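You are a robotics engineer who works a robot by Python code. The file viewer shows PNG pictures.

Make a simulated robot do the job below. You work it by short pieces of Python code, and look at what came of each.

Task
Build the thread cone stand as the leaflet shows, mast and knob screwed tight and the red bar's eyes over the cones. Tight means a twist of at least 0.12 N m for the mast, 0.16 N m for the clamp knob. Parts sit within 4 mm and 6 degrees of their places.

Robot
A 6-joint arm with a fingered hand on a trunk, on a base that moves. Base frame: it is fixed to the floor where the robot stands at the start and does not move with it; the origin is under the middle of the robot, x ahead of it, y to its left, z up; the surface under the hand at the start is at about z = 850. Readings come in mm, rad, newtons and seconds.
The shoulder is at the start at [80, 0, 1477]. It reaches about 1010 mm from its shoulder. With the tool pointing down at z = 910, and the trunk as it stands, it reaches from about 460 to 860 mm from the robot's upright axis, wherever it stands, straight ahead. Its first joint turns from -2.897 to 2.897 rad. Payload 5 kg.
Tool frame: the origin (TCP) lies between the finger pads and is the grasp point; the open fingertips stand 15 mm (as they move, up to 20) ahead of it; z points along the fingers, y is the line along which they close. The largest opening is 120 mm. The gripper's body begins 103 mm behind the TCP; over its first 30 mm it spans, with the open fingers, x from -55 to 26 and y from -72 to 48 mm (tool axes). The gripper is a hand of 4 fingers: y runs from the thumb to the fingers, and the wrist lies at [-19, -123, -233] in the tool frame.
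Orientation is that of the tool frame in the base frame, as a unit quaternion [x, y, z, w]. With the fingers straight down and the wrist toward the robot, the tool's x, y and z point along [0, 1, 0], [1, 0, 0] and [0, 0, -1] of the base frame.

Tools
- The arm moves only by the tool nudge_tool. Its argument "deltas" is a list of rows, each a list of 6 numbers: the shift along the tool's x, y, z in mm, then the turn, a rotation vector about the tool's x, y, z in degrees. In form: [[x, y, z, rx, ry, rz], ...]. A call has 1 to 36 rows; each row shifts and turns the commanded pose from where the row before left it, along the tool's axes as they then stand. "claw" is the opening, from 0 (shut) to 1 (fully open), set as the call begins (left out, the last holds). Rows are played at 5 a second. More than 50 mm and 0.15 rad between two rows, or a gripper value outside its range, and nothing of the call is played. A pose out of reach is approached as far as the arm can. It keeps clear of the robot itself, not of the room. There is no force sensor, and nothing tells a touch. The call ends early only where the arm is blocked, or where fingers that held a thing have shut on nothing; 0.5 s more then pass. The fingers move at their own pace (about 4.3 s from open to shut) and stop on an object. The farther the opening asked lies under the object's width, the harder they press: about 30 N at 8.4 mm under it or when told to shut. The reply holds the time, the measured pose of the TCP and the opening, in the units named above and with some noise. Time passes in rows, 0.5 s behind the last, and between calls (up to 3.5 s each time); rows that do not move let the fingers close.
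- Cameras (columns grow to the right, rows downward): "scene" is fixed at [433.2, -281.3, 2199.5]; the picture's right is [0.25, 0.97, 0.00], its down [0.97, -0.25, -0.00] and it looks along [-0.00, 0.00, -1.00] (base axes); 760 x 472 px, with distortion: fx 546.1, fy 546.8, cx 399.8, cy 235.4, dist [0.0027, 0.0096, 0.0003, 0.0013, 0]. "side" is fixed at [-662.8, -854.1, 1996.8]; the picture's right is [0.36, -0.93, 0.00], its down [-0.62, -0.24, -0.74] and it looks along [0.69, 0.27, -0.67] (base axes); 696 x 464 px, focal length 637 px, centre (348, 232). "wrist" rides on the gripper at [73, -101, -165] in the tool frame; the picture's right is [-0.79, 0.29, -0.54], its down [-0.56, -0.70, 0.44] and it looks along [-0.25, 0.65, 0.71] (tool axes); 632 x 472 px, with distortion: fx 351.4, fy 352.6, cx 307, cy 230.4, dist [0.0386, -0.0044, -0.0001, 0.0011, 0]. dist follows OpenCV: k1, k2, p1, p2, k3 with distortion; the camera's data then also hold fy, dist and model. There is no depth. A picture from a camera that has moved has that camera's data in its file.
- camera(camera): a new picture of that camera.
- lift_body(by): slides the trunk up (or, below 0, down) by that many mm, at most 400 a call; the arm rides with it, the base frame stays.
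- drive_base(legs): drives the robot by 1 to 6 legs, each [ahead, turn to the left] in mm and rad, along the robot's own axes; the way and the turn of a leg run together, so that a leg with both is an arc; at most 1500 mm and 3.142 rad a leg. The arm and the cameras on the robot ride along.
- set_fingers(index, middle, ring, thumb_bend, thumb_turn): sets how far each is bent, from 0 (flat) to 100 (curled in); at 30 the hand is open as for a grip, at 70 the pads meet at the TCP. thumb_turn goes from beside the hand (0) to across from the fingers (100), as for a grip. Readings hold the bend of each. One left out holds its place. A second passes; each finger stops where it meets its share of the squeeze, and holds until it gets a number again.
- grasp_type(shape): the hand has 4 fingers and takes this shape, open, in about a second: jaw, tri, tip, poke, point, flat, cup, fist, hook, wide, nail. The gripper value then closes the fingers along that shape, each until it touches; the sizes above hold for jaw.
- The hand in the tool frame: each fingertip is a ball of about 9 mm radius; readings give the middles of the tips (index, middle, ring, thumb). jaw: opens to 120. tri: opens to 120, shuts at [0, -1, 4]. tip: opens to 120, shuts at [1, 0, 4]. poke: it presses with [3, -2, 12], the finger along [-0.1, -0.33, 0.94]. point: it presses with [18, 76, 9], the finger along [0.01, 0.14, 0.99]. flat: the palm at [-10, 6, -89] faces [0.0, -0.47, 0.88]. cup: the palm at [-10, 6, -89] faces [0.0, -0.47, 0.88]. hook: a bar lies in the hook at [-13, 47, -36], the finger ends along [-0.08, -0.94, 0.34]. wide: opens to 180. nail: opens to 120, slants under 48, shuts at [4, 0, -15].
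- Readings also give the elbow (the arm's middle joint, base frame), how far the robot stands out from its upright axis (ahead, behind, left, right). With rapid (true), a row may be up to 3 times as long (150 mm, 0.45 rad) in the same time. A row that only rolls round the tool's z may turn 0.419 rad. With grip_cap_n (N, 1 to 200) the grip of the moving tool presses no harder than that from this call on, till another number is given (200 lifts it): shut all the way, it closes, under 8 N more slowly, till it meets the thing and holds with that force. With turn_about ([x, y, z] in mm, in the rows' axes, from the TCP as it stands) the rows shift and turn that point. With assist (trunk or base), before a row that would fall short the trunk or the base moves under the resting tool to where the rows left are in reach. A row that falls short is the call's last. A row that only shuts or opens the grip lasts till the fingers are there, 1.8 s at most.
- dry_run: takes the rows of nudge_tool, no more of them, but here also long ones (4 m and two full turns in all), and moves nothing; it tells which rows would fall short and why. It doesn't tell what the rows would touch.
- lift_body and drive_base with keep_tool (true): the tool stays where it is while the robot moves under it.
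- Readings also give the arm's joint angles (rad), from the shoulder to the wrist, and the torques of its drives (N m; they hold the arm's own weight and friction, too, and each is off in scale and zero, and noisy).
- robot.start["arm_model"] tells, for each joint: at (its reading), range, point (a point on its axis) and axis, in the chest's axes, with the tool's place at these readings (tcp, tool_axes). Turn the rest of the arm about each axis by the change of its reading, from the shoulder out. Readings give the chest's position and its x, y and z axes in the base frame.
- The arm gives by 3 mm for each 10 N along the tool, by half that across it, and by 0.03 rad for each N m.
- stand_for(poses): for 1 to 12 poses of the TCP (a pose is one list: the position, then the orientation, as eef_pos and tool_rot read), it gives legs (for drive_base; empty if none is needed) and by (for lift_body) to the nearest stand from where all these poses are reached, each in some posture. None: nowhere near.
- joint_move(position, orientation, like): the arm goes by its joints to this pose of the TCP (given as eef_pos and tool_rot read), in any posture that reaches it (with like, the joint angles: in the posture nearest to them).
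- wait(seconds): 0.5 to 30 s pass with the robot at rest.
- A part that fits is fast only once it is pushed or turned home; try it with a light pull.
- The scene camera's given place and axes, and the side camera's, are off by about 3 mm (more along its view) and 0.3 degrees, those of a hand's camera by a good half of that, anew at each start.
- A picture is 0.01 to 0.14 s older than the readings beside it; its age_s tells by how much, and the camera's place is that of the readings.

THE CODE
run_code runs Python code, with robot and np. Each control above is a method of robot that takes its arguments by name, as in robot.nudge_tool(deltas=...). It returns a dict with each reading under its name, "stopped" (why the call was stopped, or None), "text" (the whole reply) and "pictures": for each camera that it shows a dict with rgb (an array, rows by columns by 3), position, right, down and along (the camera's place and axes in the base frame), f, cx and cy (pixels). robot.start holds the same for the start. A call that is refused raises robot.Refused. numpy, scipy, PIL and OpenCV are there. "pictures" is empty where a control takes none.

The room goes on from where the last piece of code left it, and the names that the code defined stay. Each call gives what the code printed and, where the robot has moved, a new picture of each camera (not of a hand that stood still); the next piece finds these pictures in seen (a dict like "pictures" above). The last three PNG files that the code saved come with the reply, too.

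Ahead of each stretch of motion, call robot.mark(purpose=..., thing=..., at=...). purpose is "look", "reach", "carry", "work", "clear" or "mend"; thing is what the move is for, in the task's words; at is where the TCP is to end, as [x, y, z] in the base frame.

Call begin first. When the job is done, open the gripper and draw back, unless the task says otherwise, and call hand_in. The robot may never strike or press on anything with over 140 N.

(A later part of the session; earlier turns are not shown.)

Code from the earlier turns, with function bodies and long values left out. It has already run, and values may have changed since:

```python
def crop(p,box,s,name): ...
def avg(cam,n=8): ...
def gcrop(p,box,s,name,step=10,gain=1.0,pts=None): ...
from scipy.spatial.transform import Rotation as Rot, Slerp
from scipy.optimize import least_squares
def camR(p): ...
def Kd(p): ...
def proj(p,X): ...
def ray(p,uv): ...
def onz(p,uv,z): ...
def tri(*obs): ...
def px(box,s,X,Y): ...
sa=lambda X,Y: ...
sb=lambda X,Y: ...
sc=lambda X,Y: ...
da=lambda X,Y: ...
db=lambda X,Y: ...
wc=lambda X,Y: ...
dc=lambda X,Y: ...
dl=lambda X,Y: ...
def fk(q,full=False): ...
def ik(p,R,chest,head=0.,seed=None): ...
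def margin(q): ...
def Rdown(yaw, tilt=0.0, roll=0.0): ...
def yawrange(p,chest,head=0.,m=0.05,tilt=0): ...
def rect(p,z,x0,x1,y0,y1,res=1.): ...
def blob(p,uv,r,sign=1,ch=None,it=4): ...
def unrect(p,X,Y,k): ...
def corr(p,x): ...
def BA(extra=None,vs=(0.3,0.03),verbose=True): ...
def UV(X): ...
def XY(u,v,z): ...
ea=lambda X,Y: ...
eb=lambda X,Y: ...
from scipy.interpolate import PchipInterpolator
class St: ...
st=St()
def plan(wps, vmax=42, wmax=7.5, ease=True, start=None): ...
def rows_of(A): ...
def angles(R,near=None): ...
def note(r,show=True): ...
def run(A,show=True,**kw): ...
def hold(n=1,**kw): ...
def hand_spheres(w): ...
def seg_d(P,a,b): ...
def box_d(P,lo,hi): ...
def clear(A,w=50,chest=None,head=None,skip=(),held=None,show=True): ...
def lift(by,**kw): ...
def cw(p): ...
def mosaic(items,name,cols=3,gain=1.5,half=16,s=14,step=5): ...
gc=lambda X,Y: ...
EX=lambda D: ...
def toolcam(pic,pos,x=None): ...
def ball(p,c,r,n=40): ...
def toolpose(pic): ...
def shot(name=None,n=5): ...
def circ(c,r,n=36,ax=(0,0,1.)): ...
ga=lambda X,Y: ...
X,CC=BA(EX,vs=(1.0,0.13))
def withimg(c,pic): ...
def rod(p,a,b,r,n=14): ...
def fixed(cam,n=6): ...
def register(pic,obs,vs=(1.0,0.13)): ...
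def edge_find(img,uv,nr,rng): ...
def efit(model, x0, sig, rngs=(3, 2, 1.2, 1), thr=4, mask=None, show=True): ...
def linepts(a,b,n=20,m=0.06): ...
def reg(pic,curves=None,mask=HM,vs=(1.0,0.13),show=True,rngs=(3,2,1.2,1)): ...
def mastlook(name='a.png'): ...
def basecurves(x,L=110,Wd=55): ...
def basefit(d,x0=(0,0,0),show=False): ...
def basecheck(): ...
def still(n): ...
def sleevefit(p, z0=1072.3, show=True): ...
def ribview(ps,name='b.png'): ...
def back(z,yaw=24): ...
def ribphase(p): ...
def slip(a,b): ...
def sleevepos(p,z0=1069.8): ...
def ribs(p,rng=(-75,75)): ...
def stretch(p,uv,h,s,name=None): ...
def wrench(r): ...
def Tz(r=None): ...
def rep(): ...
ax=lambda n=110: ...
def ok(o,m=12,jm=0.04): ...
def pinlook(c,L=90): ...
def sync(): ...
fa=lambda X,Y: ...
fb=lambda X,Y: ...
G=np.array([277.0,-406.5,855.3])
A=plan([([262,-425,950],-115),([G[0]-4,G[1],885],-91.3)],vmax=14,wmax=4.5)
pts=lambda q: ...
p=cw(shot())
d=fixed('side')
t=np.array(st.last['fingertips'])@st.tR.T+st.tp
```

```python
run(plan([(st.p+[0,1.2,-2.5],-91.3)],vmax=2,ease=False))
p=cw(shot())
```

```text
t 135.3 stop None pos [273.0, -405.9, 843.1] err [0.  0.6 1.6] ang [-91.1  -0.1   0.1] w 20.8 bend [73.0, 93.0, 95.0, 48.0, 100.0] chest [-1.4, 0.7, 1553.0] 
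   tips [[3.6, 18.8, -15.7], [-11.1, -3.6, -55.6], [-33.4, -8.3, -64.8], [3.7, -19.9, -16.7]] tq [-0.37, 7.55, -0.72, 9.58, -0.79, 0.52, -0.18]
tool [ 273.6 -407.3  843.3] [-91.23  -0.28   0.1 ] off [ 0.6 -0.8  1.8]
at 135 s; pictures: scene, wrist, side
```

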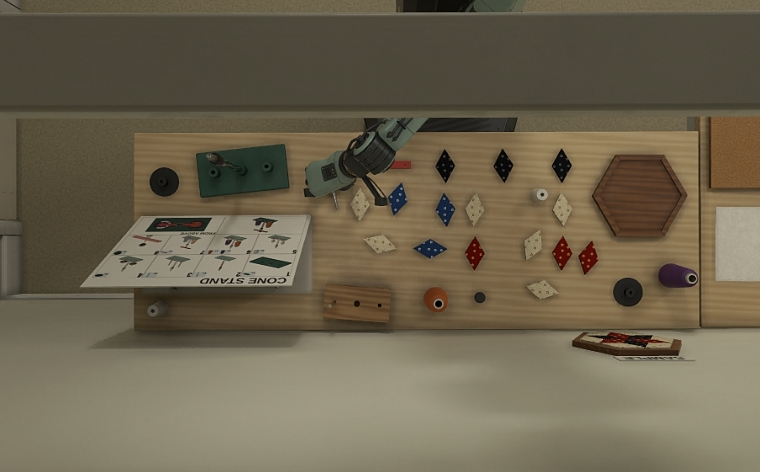

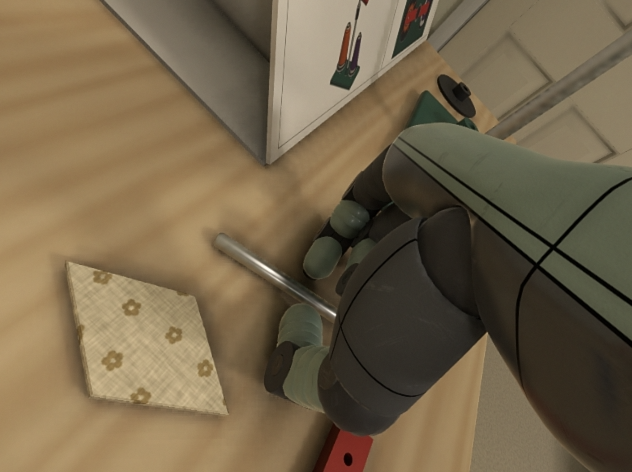

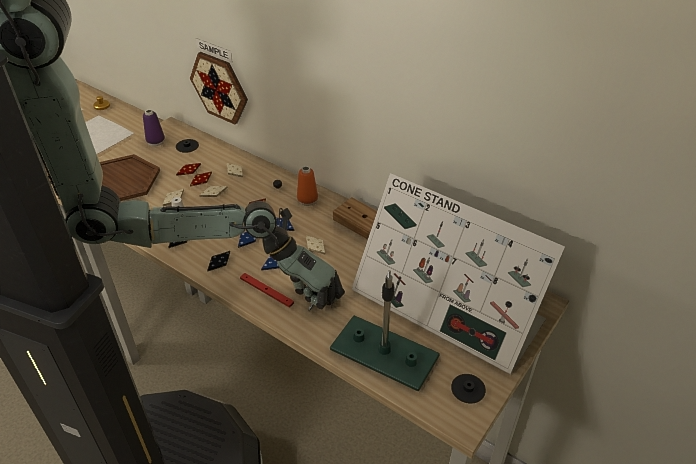

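```python
hold(1,claw=0,grip_cap_n=5)
p1=cw(shot())
run(plan([(st.p+[0,0,24],-91.3)],vmax=8,ease=False))
p=cw(shot()); d=fixed('side')
t=np.array(st.last['fingertips'])@st.tR.T+st.tp
mosaic([(p1,(285,290),[],80),(p,(285,290),[],80),(d,proj(d,G+[0,0,20]),pts(d),30)],'a.png',s=19)
```

```text
t 137.0 stop None pos [273.2, -406.1, 843.1] err [0.2 0.4 1.6] ang [-91.3  -0.1   0.1] w 2.7 bend [75.0, 95.0, 97.0, 49.0, 100.0] chest [-1.6, 0.4, 1553.0] 
   tips [[6.2, 9.5, -15.7], [-11.0, -4.1, -60.9], [-32.6, -7.9, -70.5], [2.3, -11.3, -17.2]] tq [-1.13, 8.33, -0.61, 9.71, -0.46, 0.71, -0.2]
tool [ 273.8 -407.5  843.3] [-91.25  -0.24   0.09] off [ 0.8 -1.   1.8]
t 138.0 stop None pos [272.3, -403.9, 866.7] err [-0.7  2.6  1.2] ang [-91.1   0.    0. ] w 1.5 bend [75.0, 100.0, 100.0, 49.0, 100.0] chest [-1.1, 0.4, 1552.9] 
   tips [[6.2, 9.5, -15.7], [-11.2, -3.7, -68.2], [-32.8, -6.2, -75.6], [2.3, -11.3, -17.2]] tq [0.13, 10.51, -0.48, 10.64, -1.01, 1.11, -0.06]
tool [ 274.7 -405.7  867.1] [-91.15  -0.1    0.12] off [1.7 0.8 1.6]
at 138 s; pictures: scene, wrist, side, a.png
```

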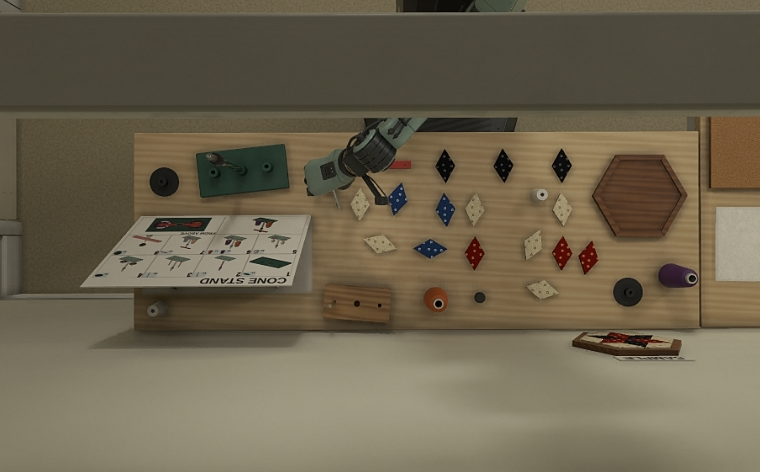

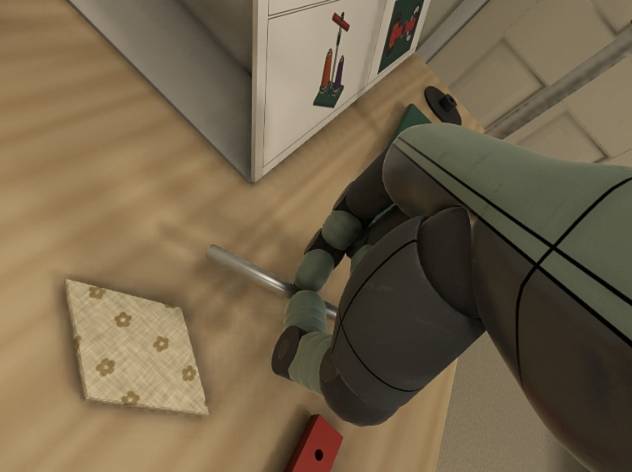

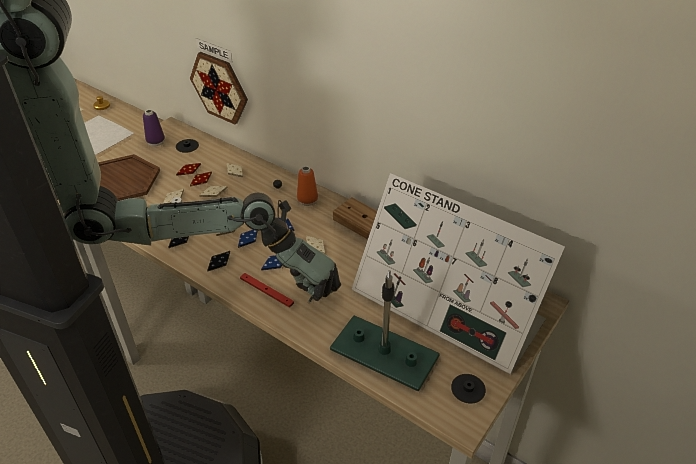

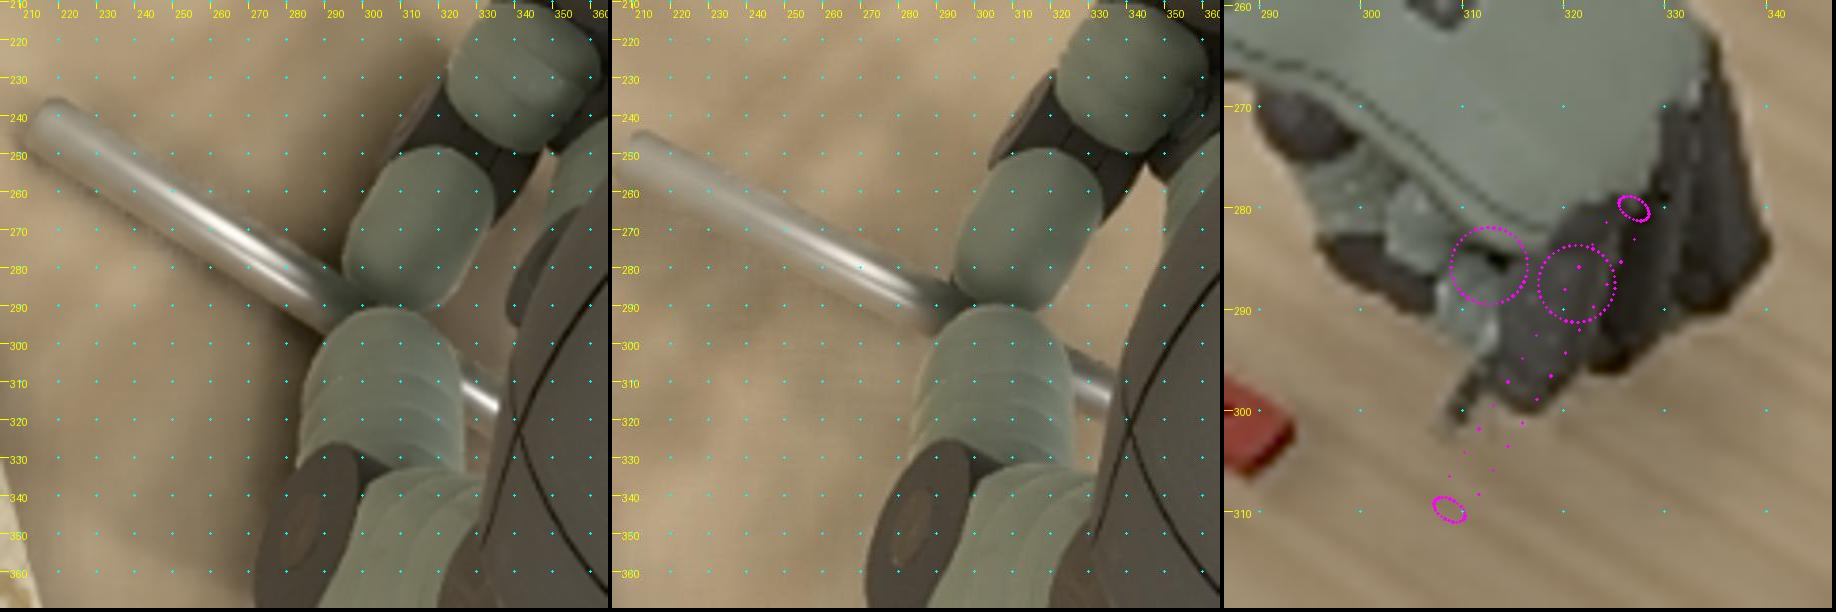

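```python
s=fixed('scene')
def intool(P): return st.tR.T@(np.array(P)-st.tp)
mosaic([(p,(216,252),[],16),(s,(336,203),[],12),(d,(310,299),[],12)],'a.png')
Rf=Rdown(5,0,-90); tgt=X['sockL']+[0,0,28]-Rf@[58,-3,-9]
qf,_=ik(tgt,Rf,st.chest); qf2=qf.copy(); qf2[4]-=np.pi; qf2[5]*=-1; qf2[6]-=np.pi; print(tgt,qf2,fk(qf2)[0]+st.chest)
a1=np.r_[272,-412,935,-80,0,-10]; q1,_=ik(a1[:3],Rdown(*a1[3:]),st.chest)
AA=[]
for t in np.linspace(0,1,11):
    pp,RR=fk(q1+t*(qf2-q1)); AA.append(np.r_[pp+st.chest,angles(RR,-40)]); print(UV(pp+st.chest).round(0),angles(RR,-40).round(0))
clear(np.array(AA),w=8,held=np.array([[x,-1,-10,4] for x in (-48,0,30,58)]));
```

```text
[ 191.816 -553.343  968.256] [ 1.66  -0.021  0.     1.227 -1.25   0.882 -0.481] [ 191.861 -553.306  968.249]
[ 367. -330.  935.] [-80.  -0. -10.]
[ 357. -386.  940.] [-75.  -8. -16.]
[ 345. -435.  949.] [-69. -15. -24.]
[ 334. -474.  960.] [-61. -20. -33.]
[ 325. -504.  972.] [-51. -22. -44.]
[ 318. -525.  981.] [-41. -22. -55.]
[ 316. -536.  988.] [-31. -19. -65.]
[ 316. -537.  989.] [-21. -15. -74.]
[ 318. -529.  986.] [-12. -10. -80.]
[ 322. -513.  979.] [ -4.  -5. -86.]
[ 325. -487.  968.] [  5.  -0. -90.]
11 rows {'jm': (-0.01, 6, 5), 'table': (44.97, 9, 18), 'leaf': (59.32, 1, 23), 'mast': (-13.91, 7, 1), 'sleeve': (-13.47, 5, 6)}
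at 138 s; pictures: a.png
```

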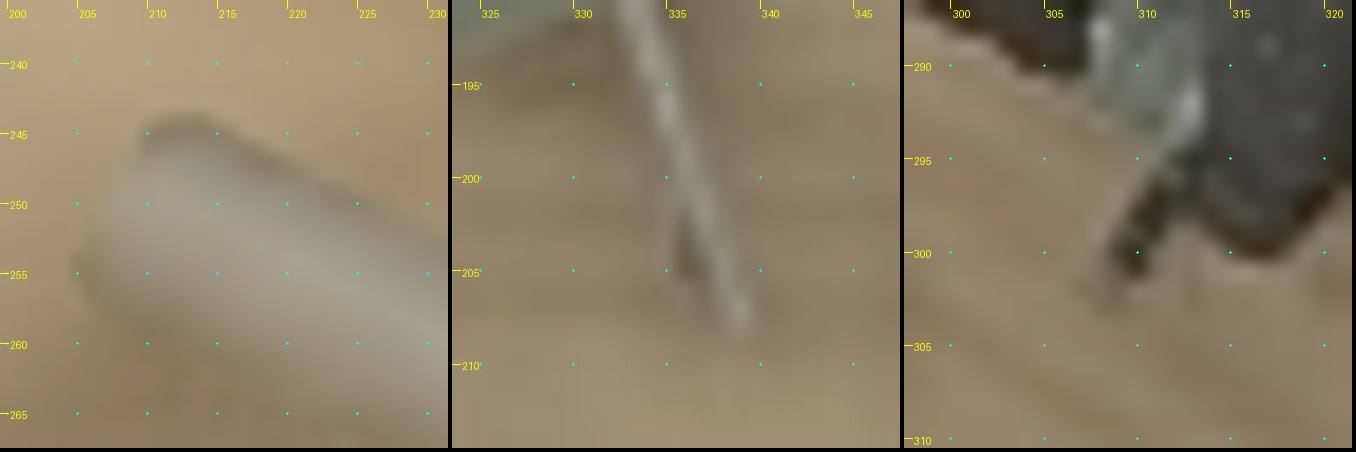

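```python
Eb,er=tri((p,(207.3,250)),(s,(339.2,208.8))); print(Eb,er,intool(Eb))
eb_=intool(Eb); gp=np.array([4.2,-0.9,-11.5]); dirp=(eb_-gp)/np.linalg.norm(eb_-gp); et=eb_-105*dirp; print(dirp,proj(d,st.tp+st.tR@et))
# tool attitude that makes the pin vertical
def upright(dirp,a0):
    R0=Rdown(*a0); v=R0@dirp; ax=np.cross(v,[0,0,-1.]); R1=Rot.from_rotvec(ax/np.linalg.norm(ax)*np.arcsin(np.linalg.norm(ax))).as_matrix()@R0; return angles(R1,a0[0])
af=upright(dirp,(8,0,-90)); print(af)
hp=np.array([np.r_[eb_-x*dirp,4] for x in (0,30,60,105)])
def flip(q):
    q=q.copy(); q[4]+=np.pi; q[5]*=-1; q[6]+=np.pi; q[[4,6]]=(q[[4,6]]+np.pi)%(2*np.pi)-np.pi; return q
pm=XY(335,-375,985); qm=flip(ik(pm,Rdown(*af),st.chest)[0]); print(qm)
a1=np.r_[285,-390,935,-85,0,-5]; q1,_=ik(a1[:3],Rdown(*a1[3:]),st.chest)
AA=[]
for t in np.linspace(0,1,11):
    pp,RR=fk(q1+t*(qm-q1)); AA.append(np.r_[pp+st.chest,angles(RR,-40)]); print(UV(pp+st.chest).round(0),angles(RR,-40).round(0))
clear(np.array(AA),w=8,held=hp);
tgt=X['sockL']+[0,0,22]-Rdown(*af)@eb_
A=plan([(tgt,af),(tgt-[0,0,45],af)],start=np.r_[pm,af]); clear(A,w=8,held=hp); print([flip(ik(a[:3],Rdown(*a[3:]),st.chest)[0]).round(2) for a in A[[0,-1]]])
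```

```text
[ 333.065 -401.098  871.211] [array([0.55, 0.31]), array([0.03, 0.12])] [58.317 -5.784 -3.981]
[ 0.987 -0.089  0.137] [309.811 301.039]
[  7.647  -5.108 -82.089]
[ 1.591 -0.29   0.     1.595 -1.397  0.825 -0.157]
[ 374. -306.  935.] [-85.  -0.  -5.]
[ 360. -357.  945.] [-81. -10. -10.]
[ 345. -399.  959.] [-75. -18. -17.]
[ 332. -431.  976.] [-67. -25. -26.]
[ 321. -453.  993.] [-56. -28. -37.]
[ 316. -463. 1007.] [-45. -29. -48.]
[ 314. -464. 1016.] [-33. -27. -59.]
[ 317. -455. 1018.] [-21. -23. -68.]
[ 323. -437. 1013.] [-11. -17. -75.]
[ 329. -410. 1002.] [ -2. -11. -80.]
[ 335. -375.  985.] [  8.  -5. -82.]
11 rows {'jm': (-0.12, 8, 5), 'table': (67.34, 0, 0), 'leaf': (69.88, 1, 20), 'mast': (49.29, 5, 2), 'sleeve': (43.81, 5, 2)}
6 rows {'jm': (-0.01, 1, 5), 'table': (3.26, 5, 20), 'mast': (31.45, 5, 3), 'sleeve': (49.71, 3, 2)}
[array([ 1.61, -0.25,  0.  ,  1.56, -1.41,  0.85, -0.14]), array([ 1.7 ,  0.07,  0.  ,  1.01, -1.28,  0.97, -0.4 ])]
at 138 s; pictures: none, as the robot has not moved
```

```python
robot.mark(purpose='mend',thing='first pin',at=(tgt-[0,0,40]).round(0).tolist())
run(plan([(a1[:3],a1[3:])],vmax=16))
r=robot.joint_move(position=pm.tolist(),orientation=Rot.from_matrix(Rdown(*af)).as_quat().tolist(),like=qm.tolist())
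st.p=pm.copy(); st.a=af.copy(); st.R=Rdown(*af); note(r); print(r['joint angles'])
p=cw(shot()); d=fixed('side'); s=fixed('scene')
pts=lambda q:rod(q,st.tp+st.tR@eb_,st.tp+st.tR@et,4)
mosaic([(p,(275,280),pts(p),80),(d,proj(d,st.tp),pts(d),30),(s,proj(s,st.tp),pts(s),30)],'a.png',s=19)
```

```text
t 139.7 stop None pos [285.0, -388.1, 935.4] err [0.  1.9 0.4] ang [-85.1  -0.2  -4.9] w 1.5 bend [75.0, 100.0, 100.0, 49.0, 100.0] chest [-1.1, 0.4, 1552.9] 
   tips [[6.2, 9.5, -15.7], [-11.2, -3.7, -68.2], [-32.8, -6.2, -75.6], [2.3, -11.3, -17.2]] tq [-0.12, 9.86, -1.04, 10.73, -0.95, 1.03, -0.14]
Traceback (most recent call last):
  File "code60", line 4, in <module>
    r=robot.joint_move(position=pm.tolist(),orientation=Rot.from_matrix(Rdown(*af)).as_quat().tolist(),like=qm.tolist())
Refused: it found no way there; nothing moved
at 140 s; pictures: scene, wrist, side
```

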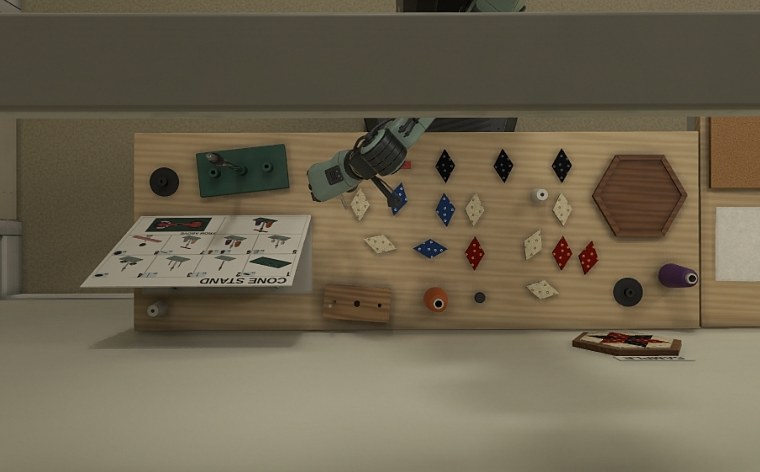

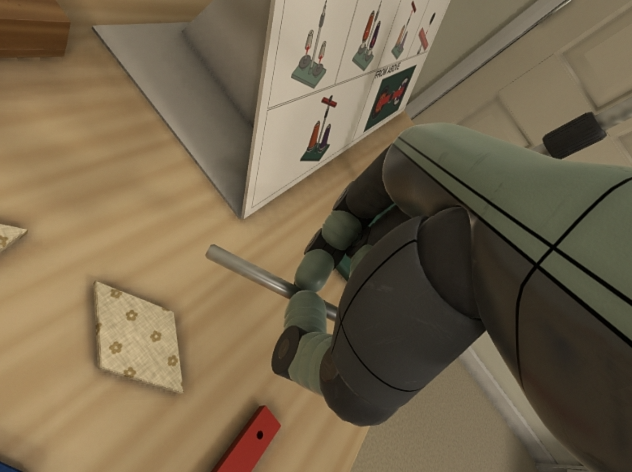

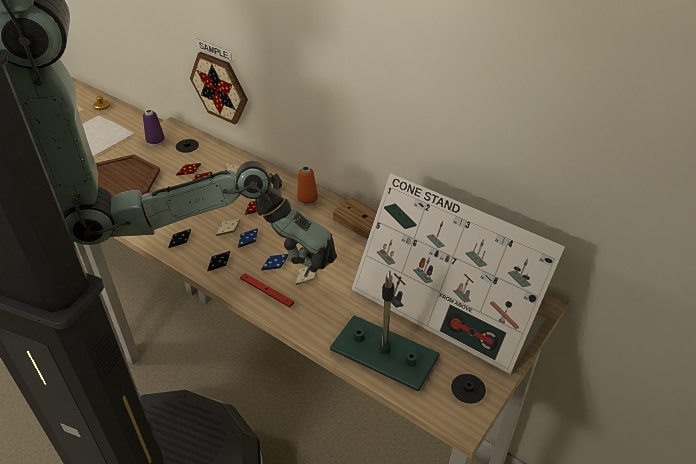

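```python
def fkpath(qs,n):
    qs=np.array(qs); t=np.r_[0,np.cumsum(np.linalg.norm(np.diff(qs,axis=0),axis=1)**0.7)]; f=PchipInterpolator(t,qs); out=[]; y=st.a[0]
    for q in f(np.linspace(0,t[-1],n)):
        pp,RR=fk(q); Rc=Rot.from_euler('z',st.head).as_matrix(); a=angles(Rc@RR,y); y=a[0]; out.append(np.r_[Rc@pp+st.chest,a])
    return np.array(out)
q1,_=ik(st.p,st.R,st.chest)
A=fkpath([q1,qm],22)[1:]
print(np.abs(np.array(rows_of(A))).max(0))
print(robot.dry_run(deltas=rows_of(A))['text'])
qt=flip(ik(tgt,Rdown(*af),st.chest)[0])
A=fkpath([q1,qt],22)[1:]
print(robot.dry_run(deltas=rows_of(A))['text'])
```

```text
[15.371 21.813 14.401  4.892  2.976  4.013]
every row is in reach
fingertips at the last pose, as now bent (base frame): [[236.0, -429.0, 982.0], [216.0, -381.0, 1005.0], [210.0, -377.0, 1027.0], [215.0, -430.0, 983.0]]
every row is in reach
fingertips at the last pose, as now bent (base frame): [[197.0, -538.0, 958.0], [176.0, -490.0, 981.0], [170.0, -486.0, 1004.0], [175.0, -540.0, 960.0]]
at 140 s; pictures: scene, wrist, side
```

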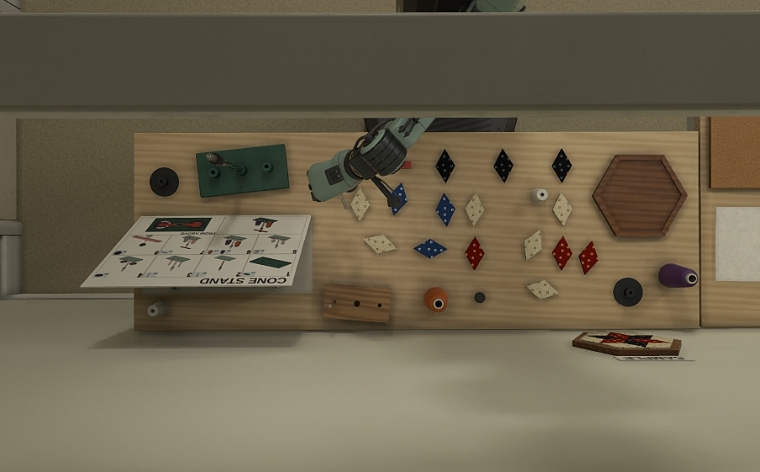

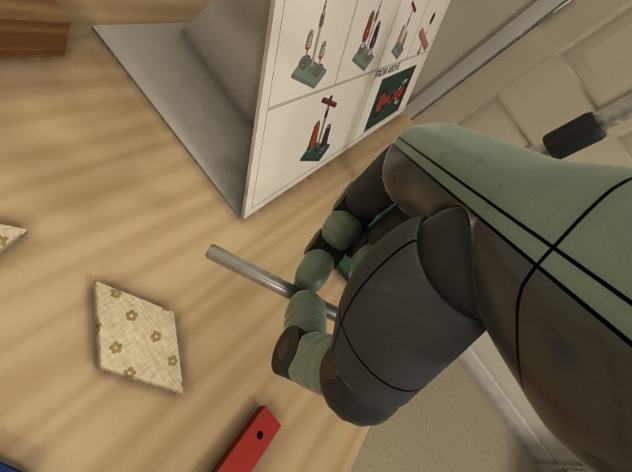

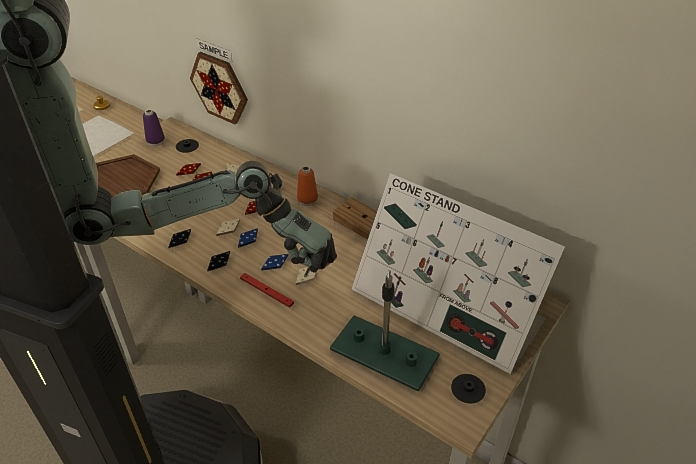

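```python
qs=[]; p0=st.p.copy()
for t in np.linspace(0,1,9):
    q=q1+t*(qt-q1); want=p0+(tgt-p0)*t**1.0+[0,0,28*np.sin(np.pi*t)]
    def f(x):
        qq=q.copy(); qq[[0,1,3]]+=x; return np.r_[fk(qq)[0]+st.chest-want,x*20]
    q[[0,1,3]]+=least_squares(f,np.zeros(3)).x; qs.append(q)
print(np.array(qs).round(2))
A=fkpath(qs,26)[1:]; A[-1]=np.r_[tgt,af]; A=np.vstack([A[:-1],0.35*A[-2]+0.65*A[-1],A[-1]])
o=clear(A,w=8,held=hp); print(np.abs(np.array(rows_of(A))).max(0))
tx=robot.dry_run(deltas=rows_of(A))['text']; print(tx)
if ok(o,jm=-1) and 'every row' in tx:
    run(A); print(st.last['joint angles'])
    p=reg(shot()); d=fixed('side'); s=fixed('scene')
    pts=lambda q:np.vstack([rod(q,p['tp']+p['tR']@eb_,p['tp']+p['tR']@et,4),proj(q,circ(X['sockL'],11,20))])
    mosaic([(p,(250,265),pts(p),90),(d,proj(d,X['sockL']+[0,0,60]),pts(d),26),(s,proj(s,X['sockL']+[0,0,60]),pts(s),20)],'a.png',s=19)
```

```text
[[ 0.94 -0.12  0.    1.87 -0.4  -1.24  0.55]
 [ 0.94 -0.2   0.    1.9  -0.53 -0.97  0.45]
 [ 0.98 -0.26  0.    1.87 -0.65 -0.7   0.36]
 [ 1.05 -0.28  0.    1.82 -0.78 -0.43  0.26]
 [ 1.16 -0.28  0.    1.74 -0.9  -0.15  0.17]
 [ 1.29 -0.25  0.    1.64 -1.02  0.12  0.08]
 [ 1.43 -0.2   0.    1.53 -1.15  0.39 -0.02]
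 [ 1.57 -0.12  0.    1.4  -1.27  0.66 -0.11]
 [ 1.7   0.    0.    1.24 -1.4   0.94 -0.21]]
26 rows {'jm': (-0.13, 17, 5), 'table': (45.02, 21, 18), 'mast': (31.45, 25, 3), 'sleeve': (44.81, 25, 2)}
[7.305 6.901 6.911 4.685 2.55  3.019]
every row is in reach
fingertips at the last pose, as now bent (base frame): [[197.0, -538.0, 959.0], [176.0, -490.0, 982.0], [170.0, -486.0, 1004.0], [175.0, -539.0, 960.0]]
t 145.4 stop None pos [188.9, -554.6, 961.2] err [-1.4  1.8 -0.6] ang [  7.5  -5.  -81.9] w 0.9 bend [75.0, 100.0, 100.0, 49.0, 100.0] chest [-1.1, 0.3, 1552.9] 
   tips [[5.5, 7.6, -15.3], [-11.2, -3.7, -68.2], [-32.8, -6.2, -75.6], [2.3, -11.3, -17.2]] tq [-0.67, 12.25, -0.86, 9.57, 1.14, 0.73, -0.02]
[1.702, -0.005, 0.0, 1.262, -1.408, 0.932, -0.19]
tool [ 189.6 -555.8  961.1] [  7.33  -4.97 -81.81] off [-0.7  0.6 -0.6]
fit [ 0.7   0.27 -0.15 -0.09 -0.06  0.06] sd [0.31 0.32 0.57 0.1  0.08 0.07] n 137 med 0.16
   tool [ 189.11 -555.82  961.75] [  7.23  -5.03 -81.74]
at 145 s; pictures: scene, wrist, side, a.png
```

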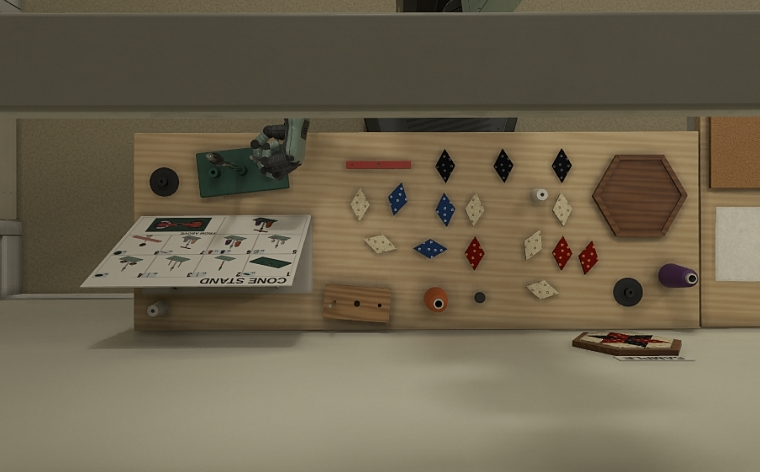

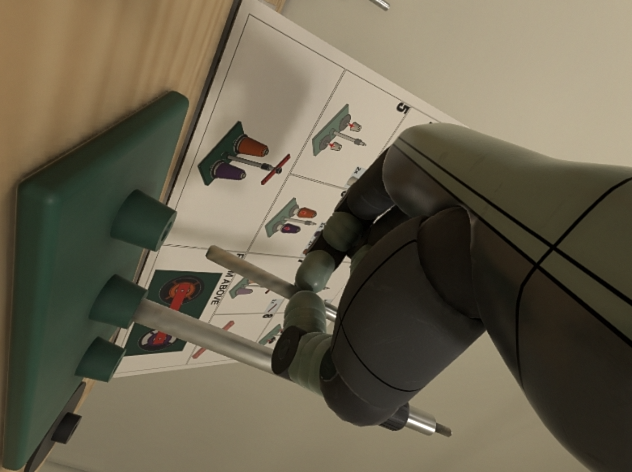

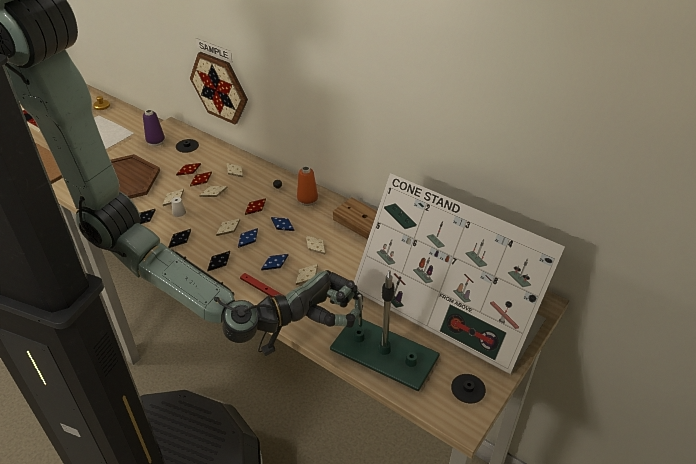

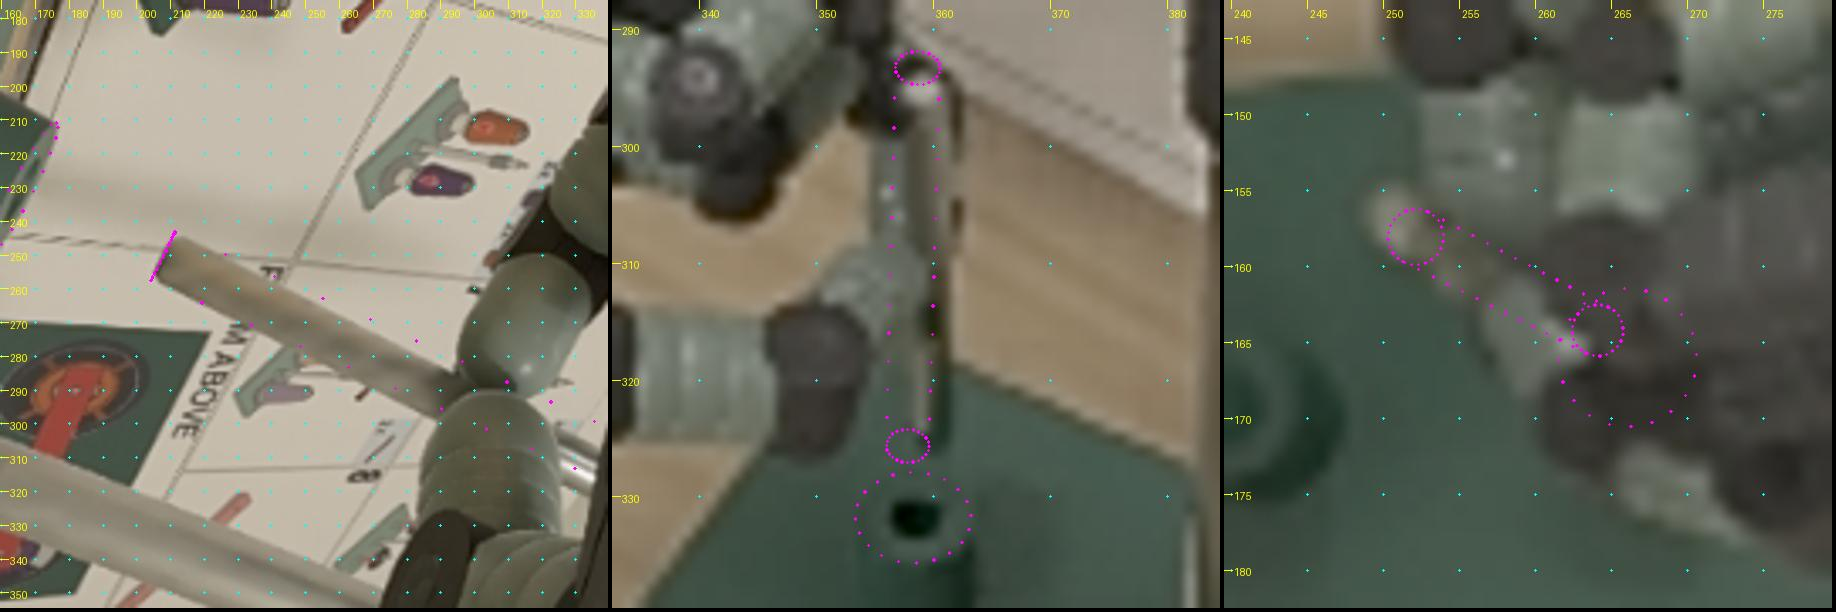

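```python
def linedist(q,a,b,uv):
    A_,B_=proj(q,[a,b]); t=(B_-A_)/np.linalg.norm(B_-A_); return (uv[0]-A_[0])*t[1]-(uv[1]-A_[1])*t[0]
def f(x):
    a,b=x[:3],x[3:]
    return np.r_[(proj(p,a)-(208.3,250.3))/.5,(proj(d,a)-(359.6,325))/[.3,1],(proj(d,b)-(358.9,295.2))/.4,(proj(s,b)-(250.3,156.6))/.4,linedist(p,a,b,(328,309.3))/.7,linedist(p,a,b,(280,286))/.7,(np.linalg.norm(a-b)-104)/1.5]
so=least_squares(f,np.r_[p['tp']+p['tR']@eb_,p['tp']+p['tR']@et]); pa_,pb_=so.x[:3],so.x[3:]; print(pa_,pb_,so.fun.round(1),pa_-X['sockL'],np.degrees((pb_-pa_)/104))
pts=lambda q:np.vstack([rod(q,pa_,pb_,3.7),proj(q,circ(X['sockL'],11,20)),proj(q,circ(X['sockL'],5,12)),proj(q,[X['sockL']+[0,0,z] for z in range(0,25,4)])])
mosaic([(p,(190,240),pts(p),40),(d,proj(d,X['sockL']+[0,0,60]),pts(d),24),(s,proj(s,X['sockL']+[0,0,60]),pts(s),20)],'a.png',s=19,gain=1.8)
```

```text
[ 189.561 -546.925  904.45 ] [ 183.421 -546.506 1008.648] [ 0.1 -0.2  0.   0.1  0.3 -0.5  1.3  0.5  0.9  0.   0.3] [ 1.518 -2.287 22.194] [-3.382  0.231 57.405]
at 145 s; pictures: a.png
```

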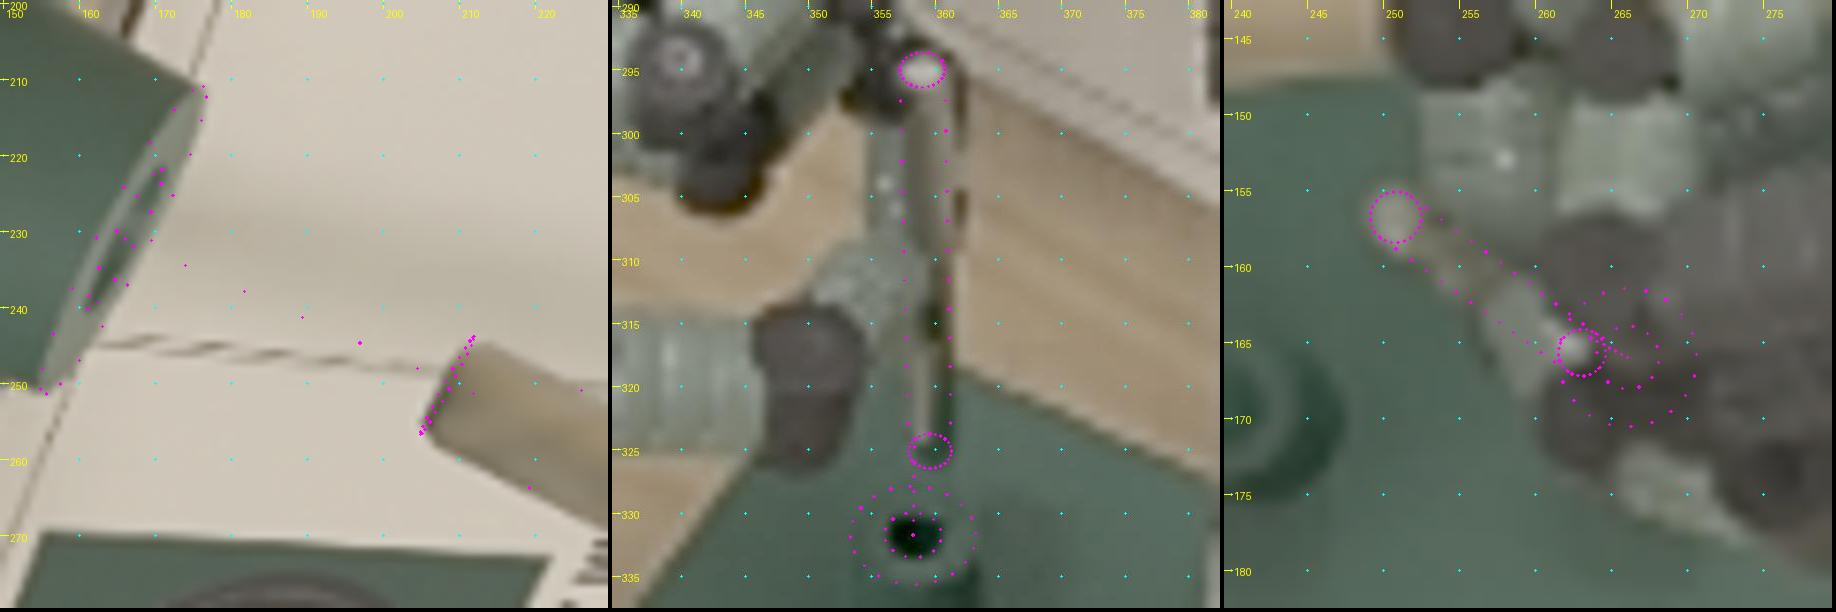

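```python
def align(foot,top,goal,tp=None):
    # commanded pose that moves foot to goal and makes foot->top vertical
    v=(top-foot)/np.linalg.norm(top-foot); ax=np.cross(v,[0,0,1.]); Rr=Rot.from_rotvec(ax).as_matrix()
    tp=st.tp if tp is None else tp
    newtp=goal+Rr@(tp-foot)
    return st.p+newtp-tp, angles(Rr@st.R)
g=align(pa_,pb_,X['sockL']+[0,0,3],p['tp']); print(g)
eb_=p['tR'].T@(pa_-p['tp']); et=p['tR'].T@(pb_-p['tp'])
run(plan([g],vmax=8))
p=reg(shot()); d=fixed('side'); s=fixed('scene')
pts=lambda q:np.vstack([rod(q,X['sockL']+[0,0,3],X['sockL']+[0,0,107],3.7),proj(q,circ(X['sockL'],11,20)),proj(q,circ(X['sockL'],5,12))])
print(p['tp']+p['tR']@eb_-X['sockL'])
mosaic([(p,(210,250),pts(p),30),(d,proj(d,X['sockL']+[0,0,50]),pts(d),22),(s,proj(s,X['sockL']+[0,0,60]),pts(s),20)],'a.png',s=19,gain=1.8)
```

```text
(array([ 192.146, -554.355,  942.456]), array([  7.606,  -1.799, -81.413]))
t 146.5 stop None pos [190.7, -552.6, 941.4] err [-1.4  1.8 -1.1] ang [  7.6  -1.9 -81.2] w 0.9 bend [75.0, 100.0, 100.0, 49.0, 100.0] chest [-1.2, 0.5, 1552.9] 
   tips [[5.5, 7.6, -15.3], [-11.2, -3.7, -68.2], [-32.8, -6.2, -75.6], [2.3, -11.3, -17.2]] tq [-0.99, 11.63, -0.76, 10.77, 1.1, 0.77, 0.02]
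tool [ 191.2 -552.5  940.1] [  7.71  -1.9  -81.23] off [-0.9  1.8 -2.4]
fit [-0.18  0.86  0.57 -0.02  0.14 -0.1 ] sd [0.35 0.39 0.73 0.11 0.09 0.07] n 134 med 0.41
   tool [ 191.13 -553.27  940.92] [  7.75  -1.9  -81.4 ]
[0.313 0.191 1.424]
at 147 s; pictures: scene, wrist, side, a.png
```

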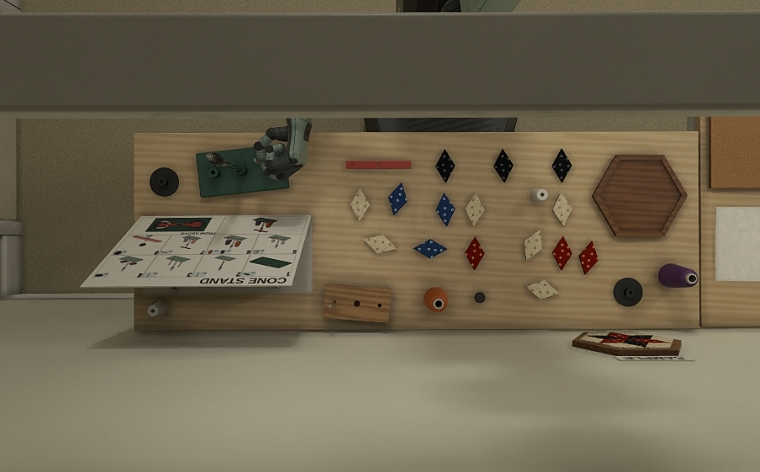

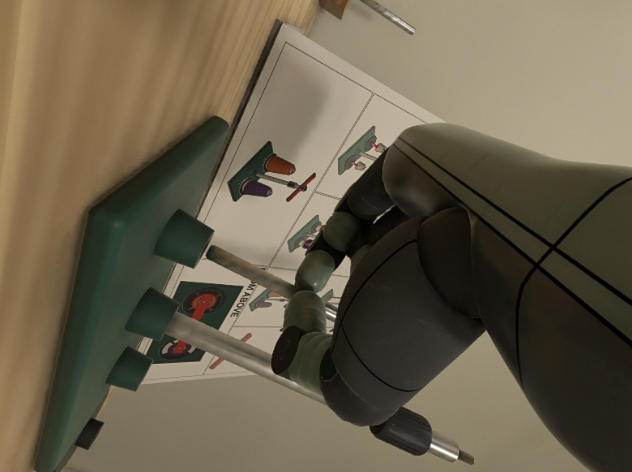

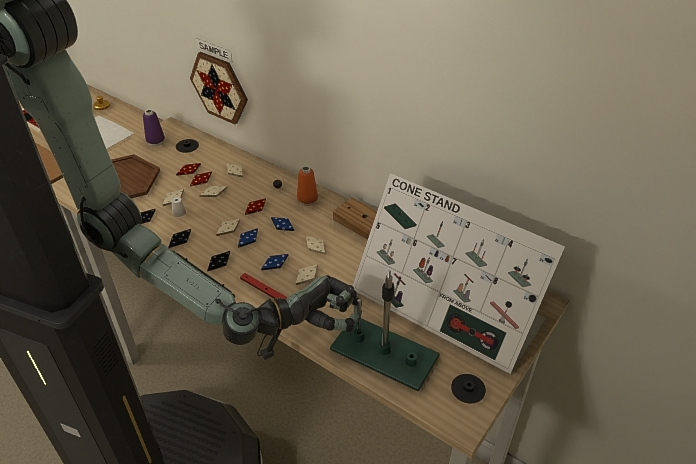

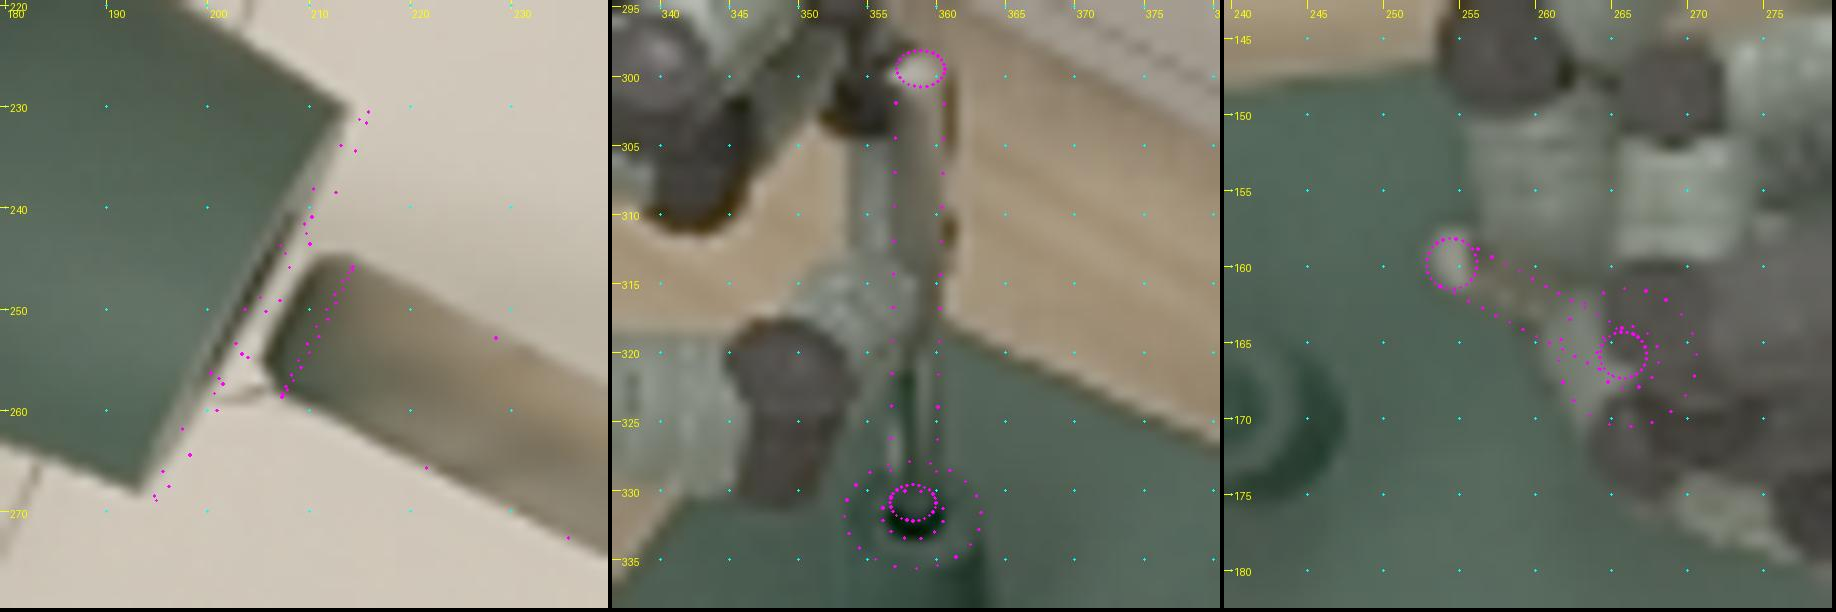

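```python
def pintop(c,d,s,z0,show=True):
    # fit the height of a pin's top on the socket's axis
    mosaic([(q,proj(q,np.r_[c[:2],z0]),proj(q,np.vstack([circ(np.r_[c[:2],z0],3.5,12)]+[np.r_[c[:2],z0+z] for z in (-10,-5,0,5,10)])),10) for q in (d,s)],'b.png',gain=1.6)
run(plan([(st.p+[0,0,-18],st.a)],vmax=3.5))
p=cw(shot()); d=fixed('side'); s=fixed('scene')
pts=lambda q:np.vstack([rod(q,X['sockL']+[0,0,-16],X['sockL']+[0,0,88],3.7),proj(q,circ(X['sockL'],11,20))])
mosaic([(p,(280,285),pts(p),70),(d,proj(d,X['sockL']+[0,0,50]),pts(d),22),(s,proj(s,X['sockL']+[0,0,60]),pts(s),20)],'a.png',s=19,gain=1.8)
```

```text
t 148.2 stop None pos [191.2, -553.1, 924.5] err [-0.9  1.3  0. ] ang [  7.6  -1.9 -81.2] w 0.9 bend [75.0, 100.0, 100.0, 49.0, 100.0] chest [-1.2, 0.3, 1552.9] 
   tips [[5.5, 7.6, -15.3], [-11.2, -3.7, -68.2], [-32.8, -6.2, -75.6], [2.3, -11.3, -17.2]] tq [-0.34, 12.51, -0.92, 10.33, 1.14, 0.98, -0.11]
tool [ 192.2 -554.1  923.4] [  7.75  -1.97 -81.15] off [ 0.1  0.3 -1. ]
at 148 s; pictures: scene, wrist, side, a.png
```

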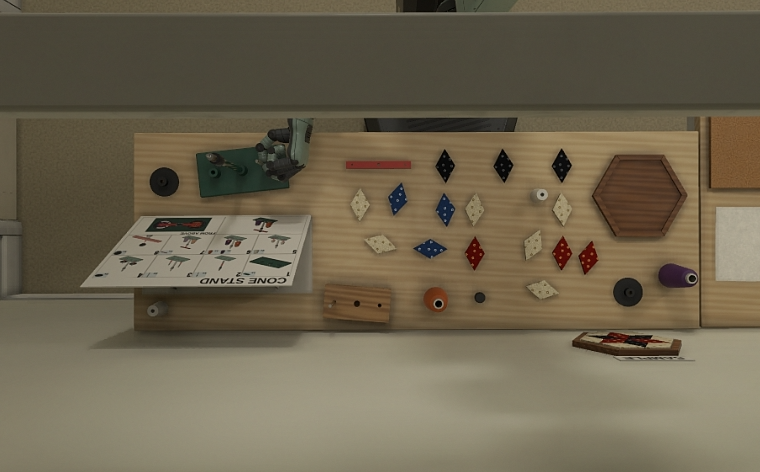

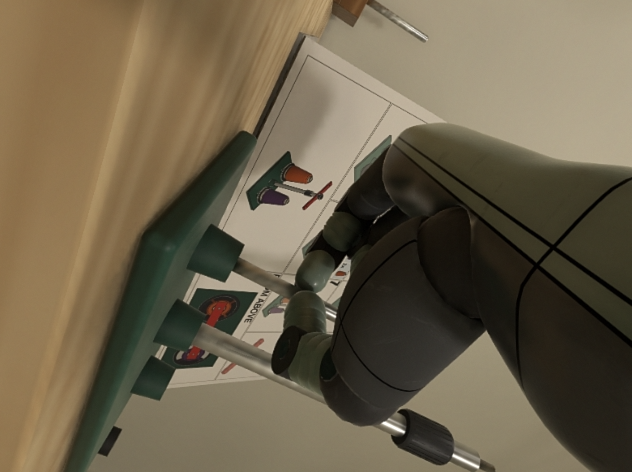

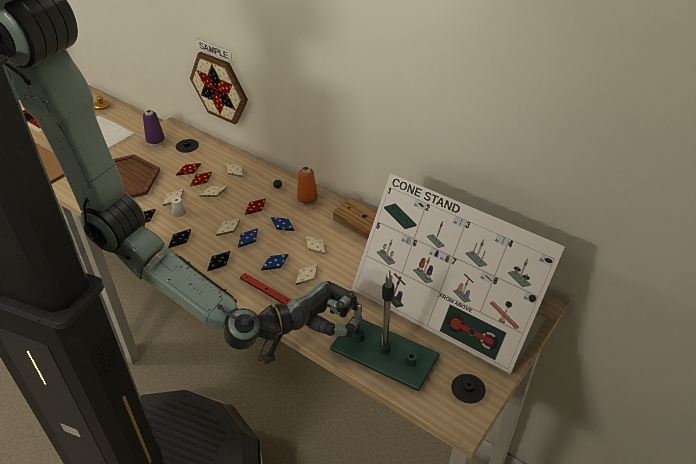

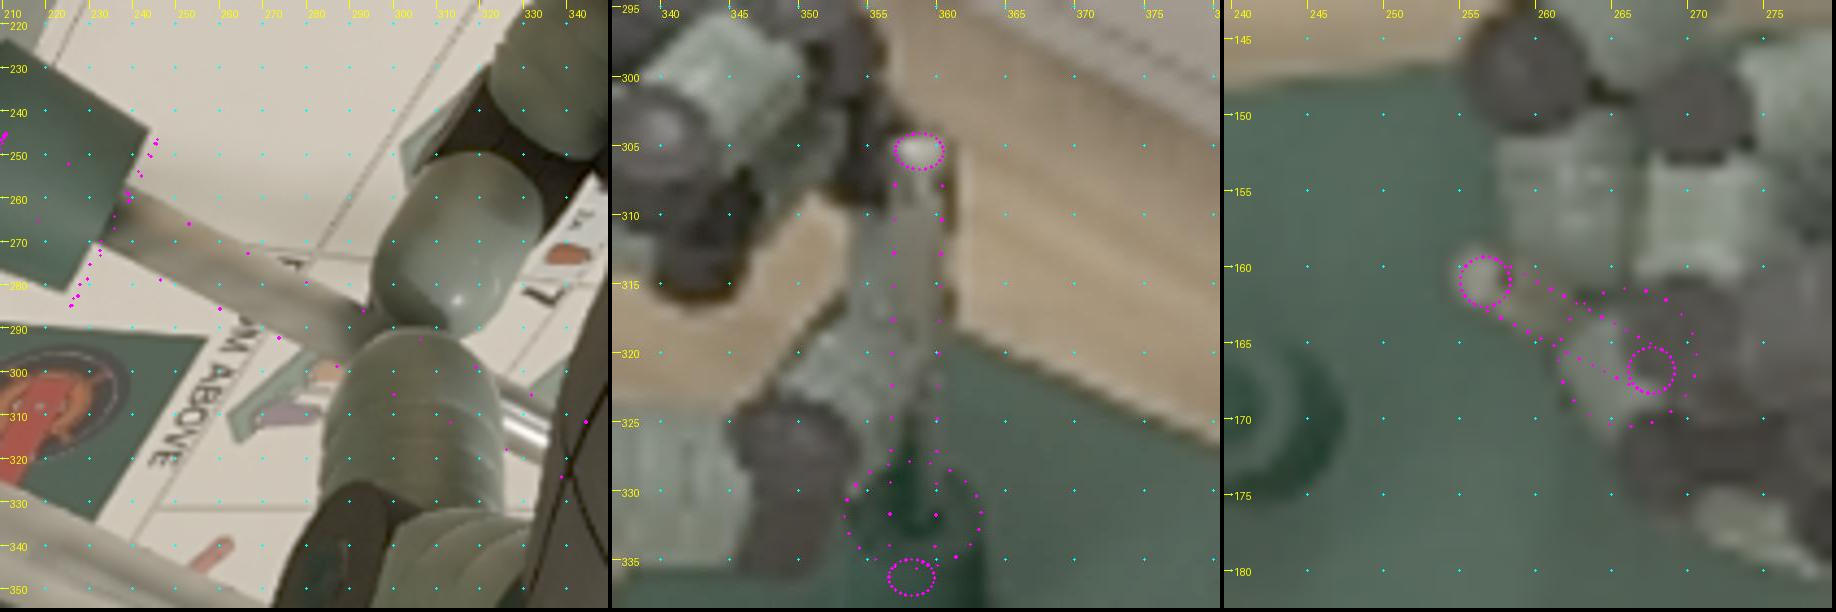

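```python
def topz(c,d,s,z0):
    out=[]
    for q in (d,s):
        uv=blob(q,proj(q,np.r_[c[:2],z0]),2.6,1); zz=np.arange(z0-15,z0+15,0.1); P=proj(q,np.c_[np.tile(c[:2],(len(zz),1)),zz]); out.append(round(float(zz[np.linalg.norm(P-uv,axis=1).argmin()]),1))
    return out
print(topz(X['sockL'],d,s,970), UV(p['position']))
A=plan([(st.p+[0,0,-10],st.a)],vmax=3); clear(A,w=8)
run(A)
p=cw(shot()); d=fixed('side'); s=fixed('scene')
pintop(X['sockL'],d,s,962); print(topz(X['sockL'],d,s,963))
```

```text
[970.2, 973.7] [ 169.314 -367.589  876.458]
5 rows {'jm': (0.2, 0, 5), 'table': (41.6, 4, 18), 'mast': (33.52, 0, 3)}
t 149.2 stop None pos [191.4, -553.3, 915.2] err [-0.7  1.1  0.7] ang [  7.6  -1.9 -81.2] w 0.9 bend [75.0, 100.0, 100.0, 49.0, 100.0] chest [-1.4, 1.0, 1553.0] 
   tips [[5.6, 8.3, -14.1], [-11.2, -3.7, -68.2], [-32.8, -6.2, -75.6], [1.5, -11.7, -16.8]] tq [0.05, 11.2, -0.95, 8.23, 0.46, 0.44, 0.01]
tool [ 190.9 -554.5  915.6] [  7.62  -1.94 -81.16] off [-1.3 -0.1  1.2]
[967.4, 969.4]
at 149 s; pictures: scene, wrist, side, b.png
```

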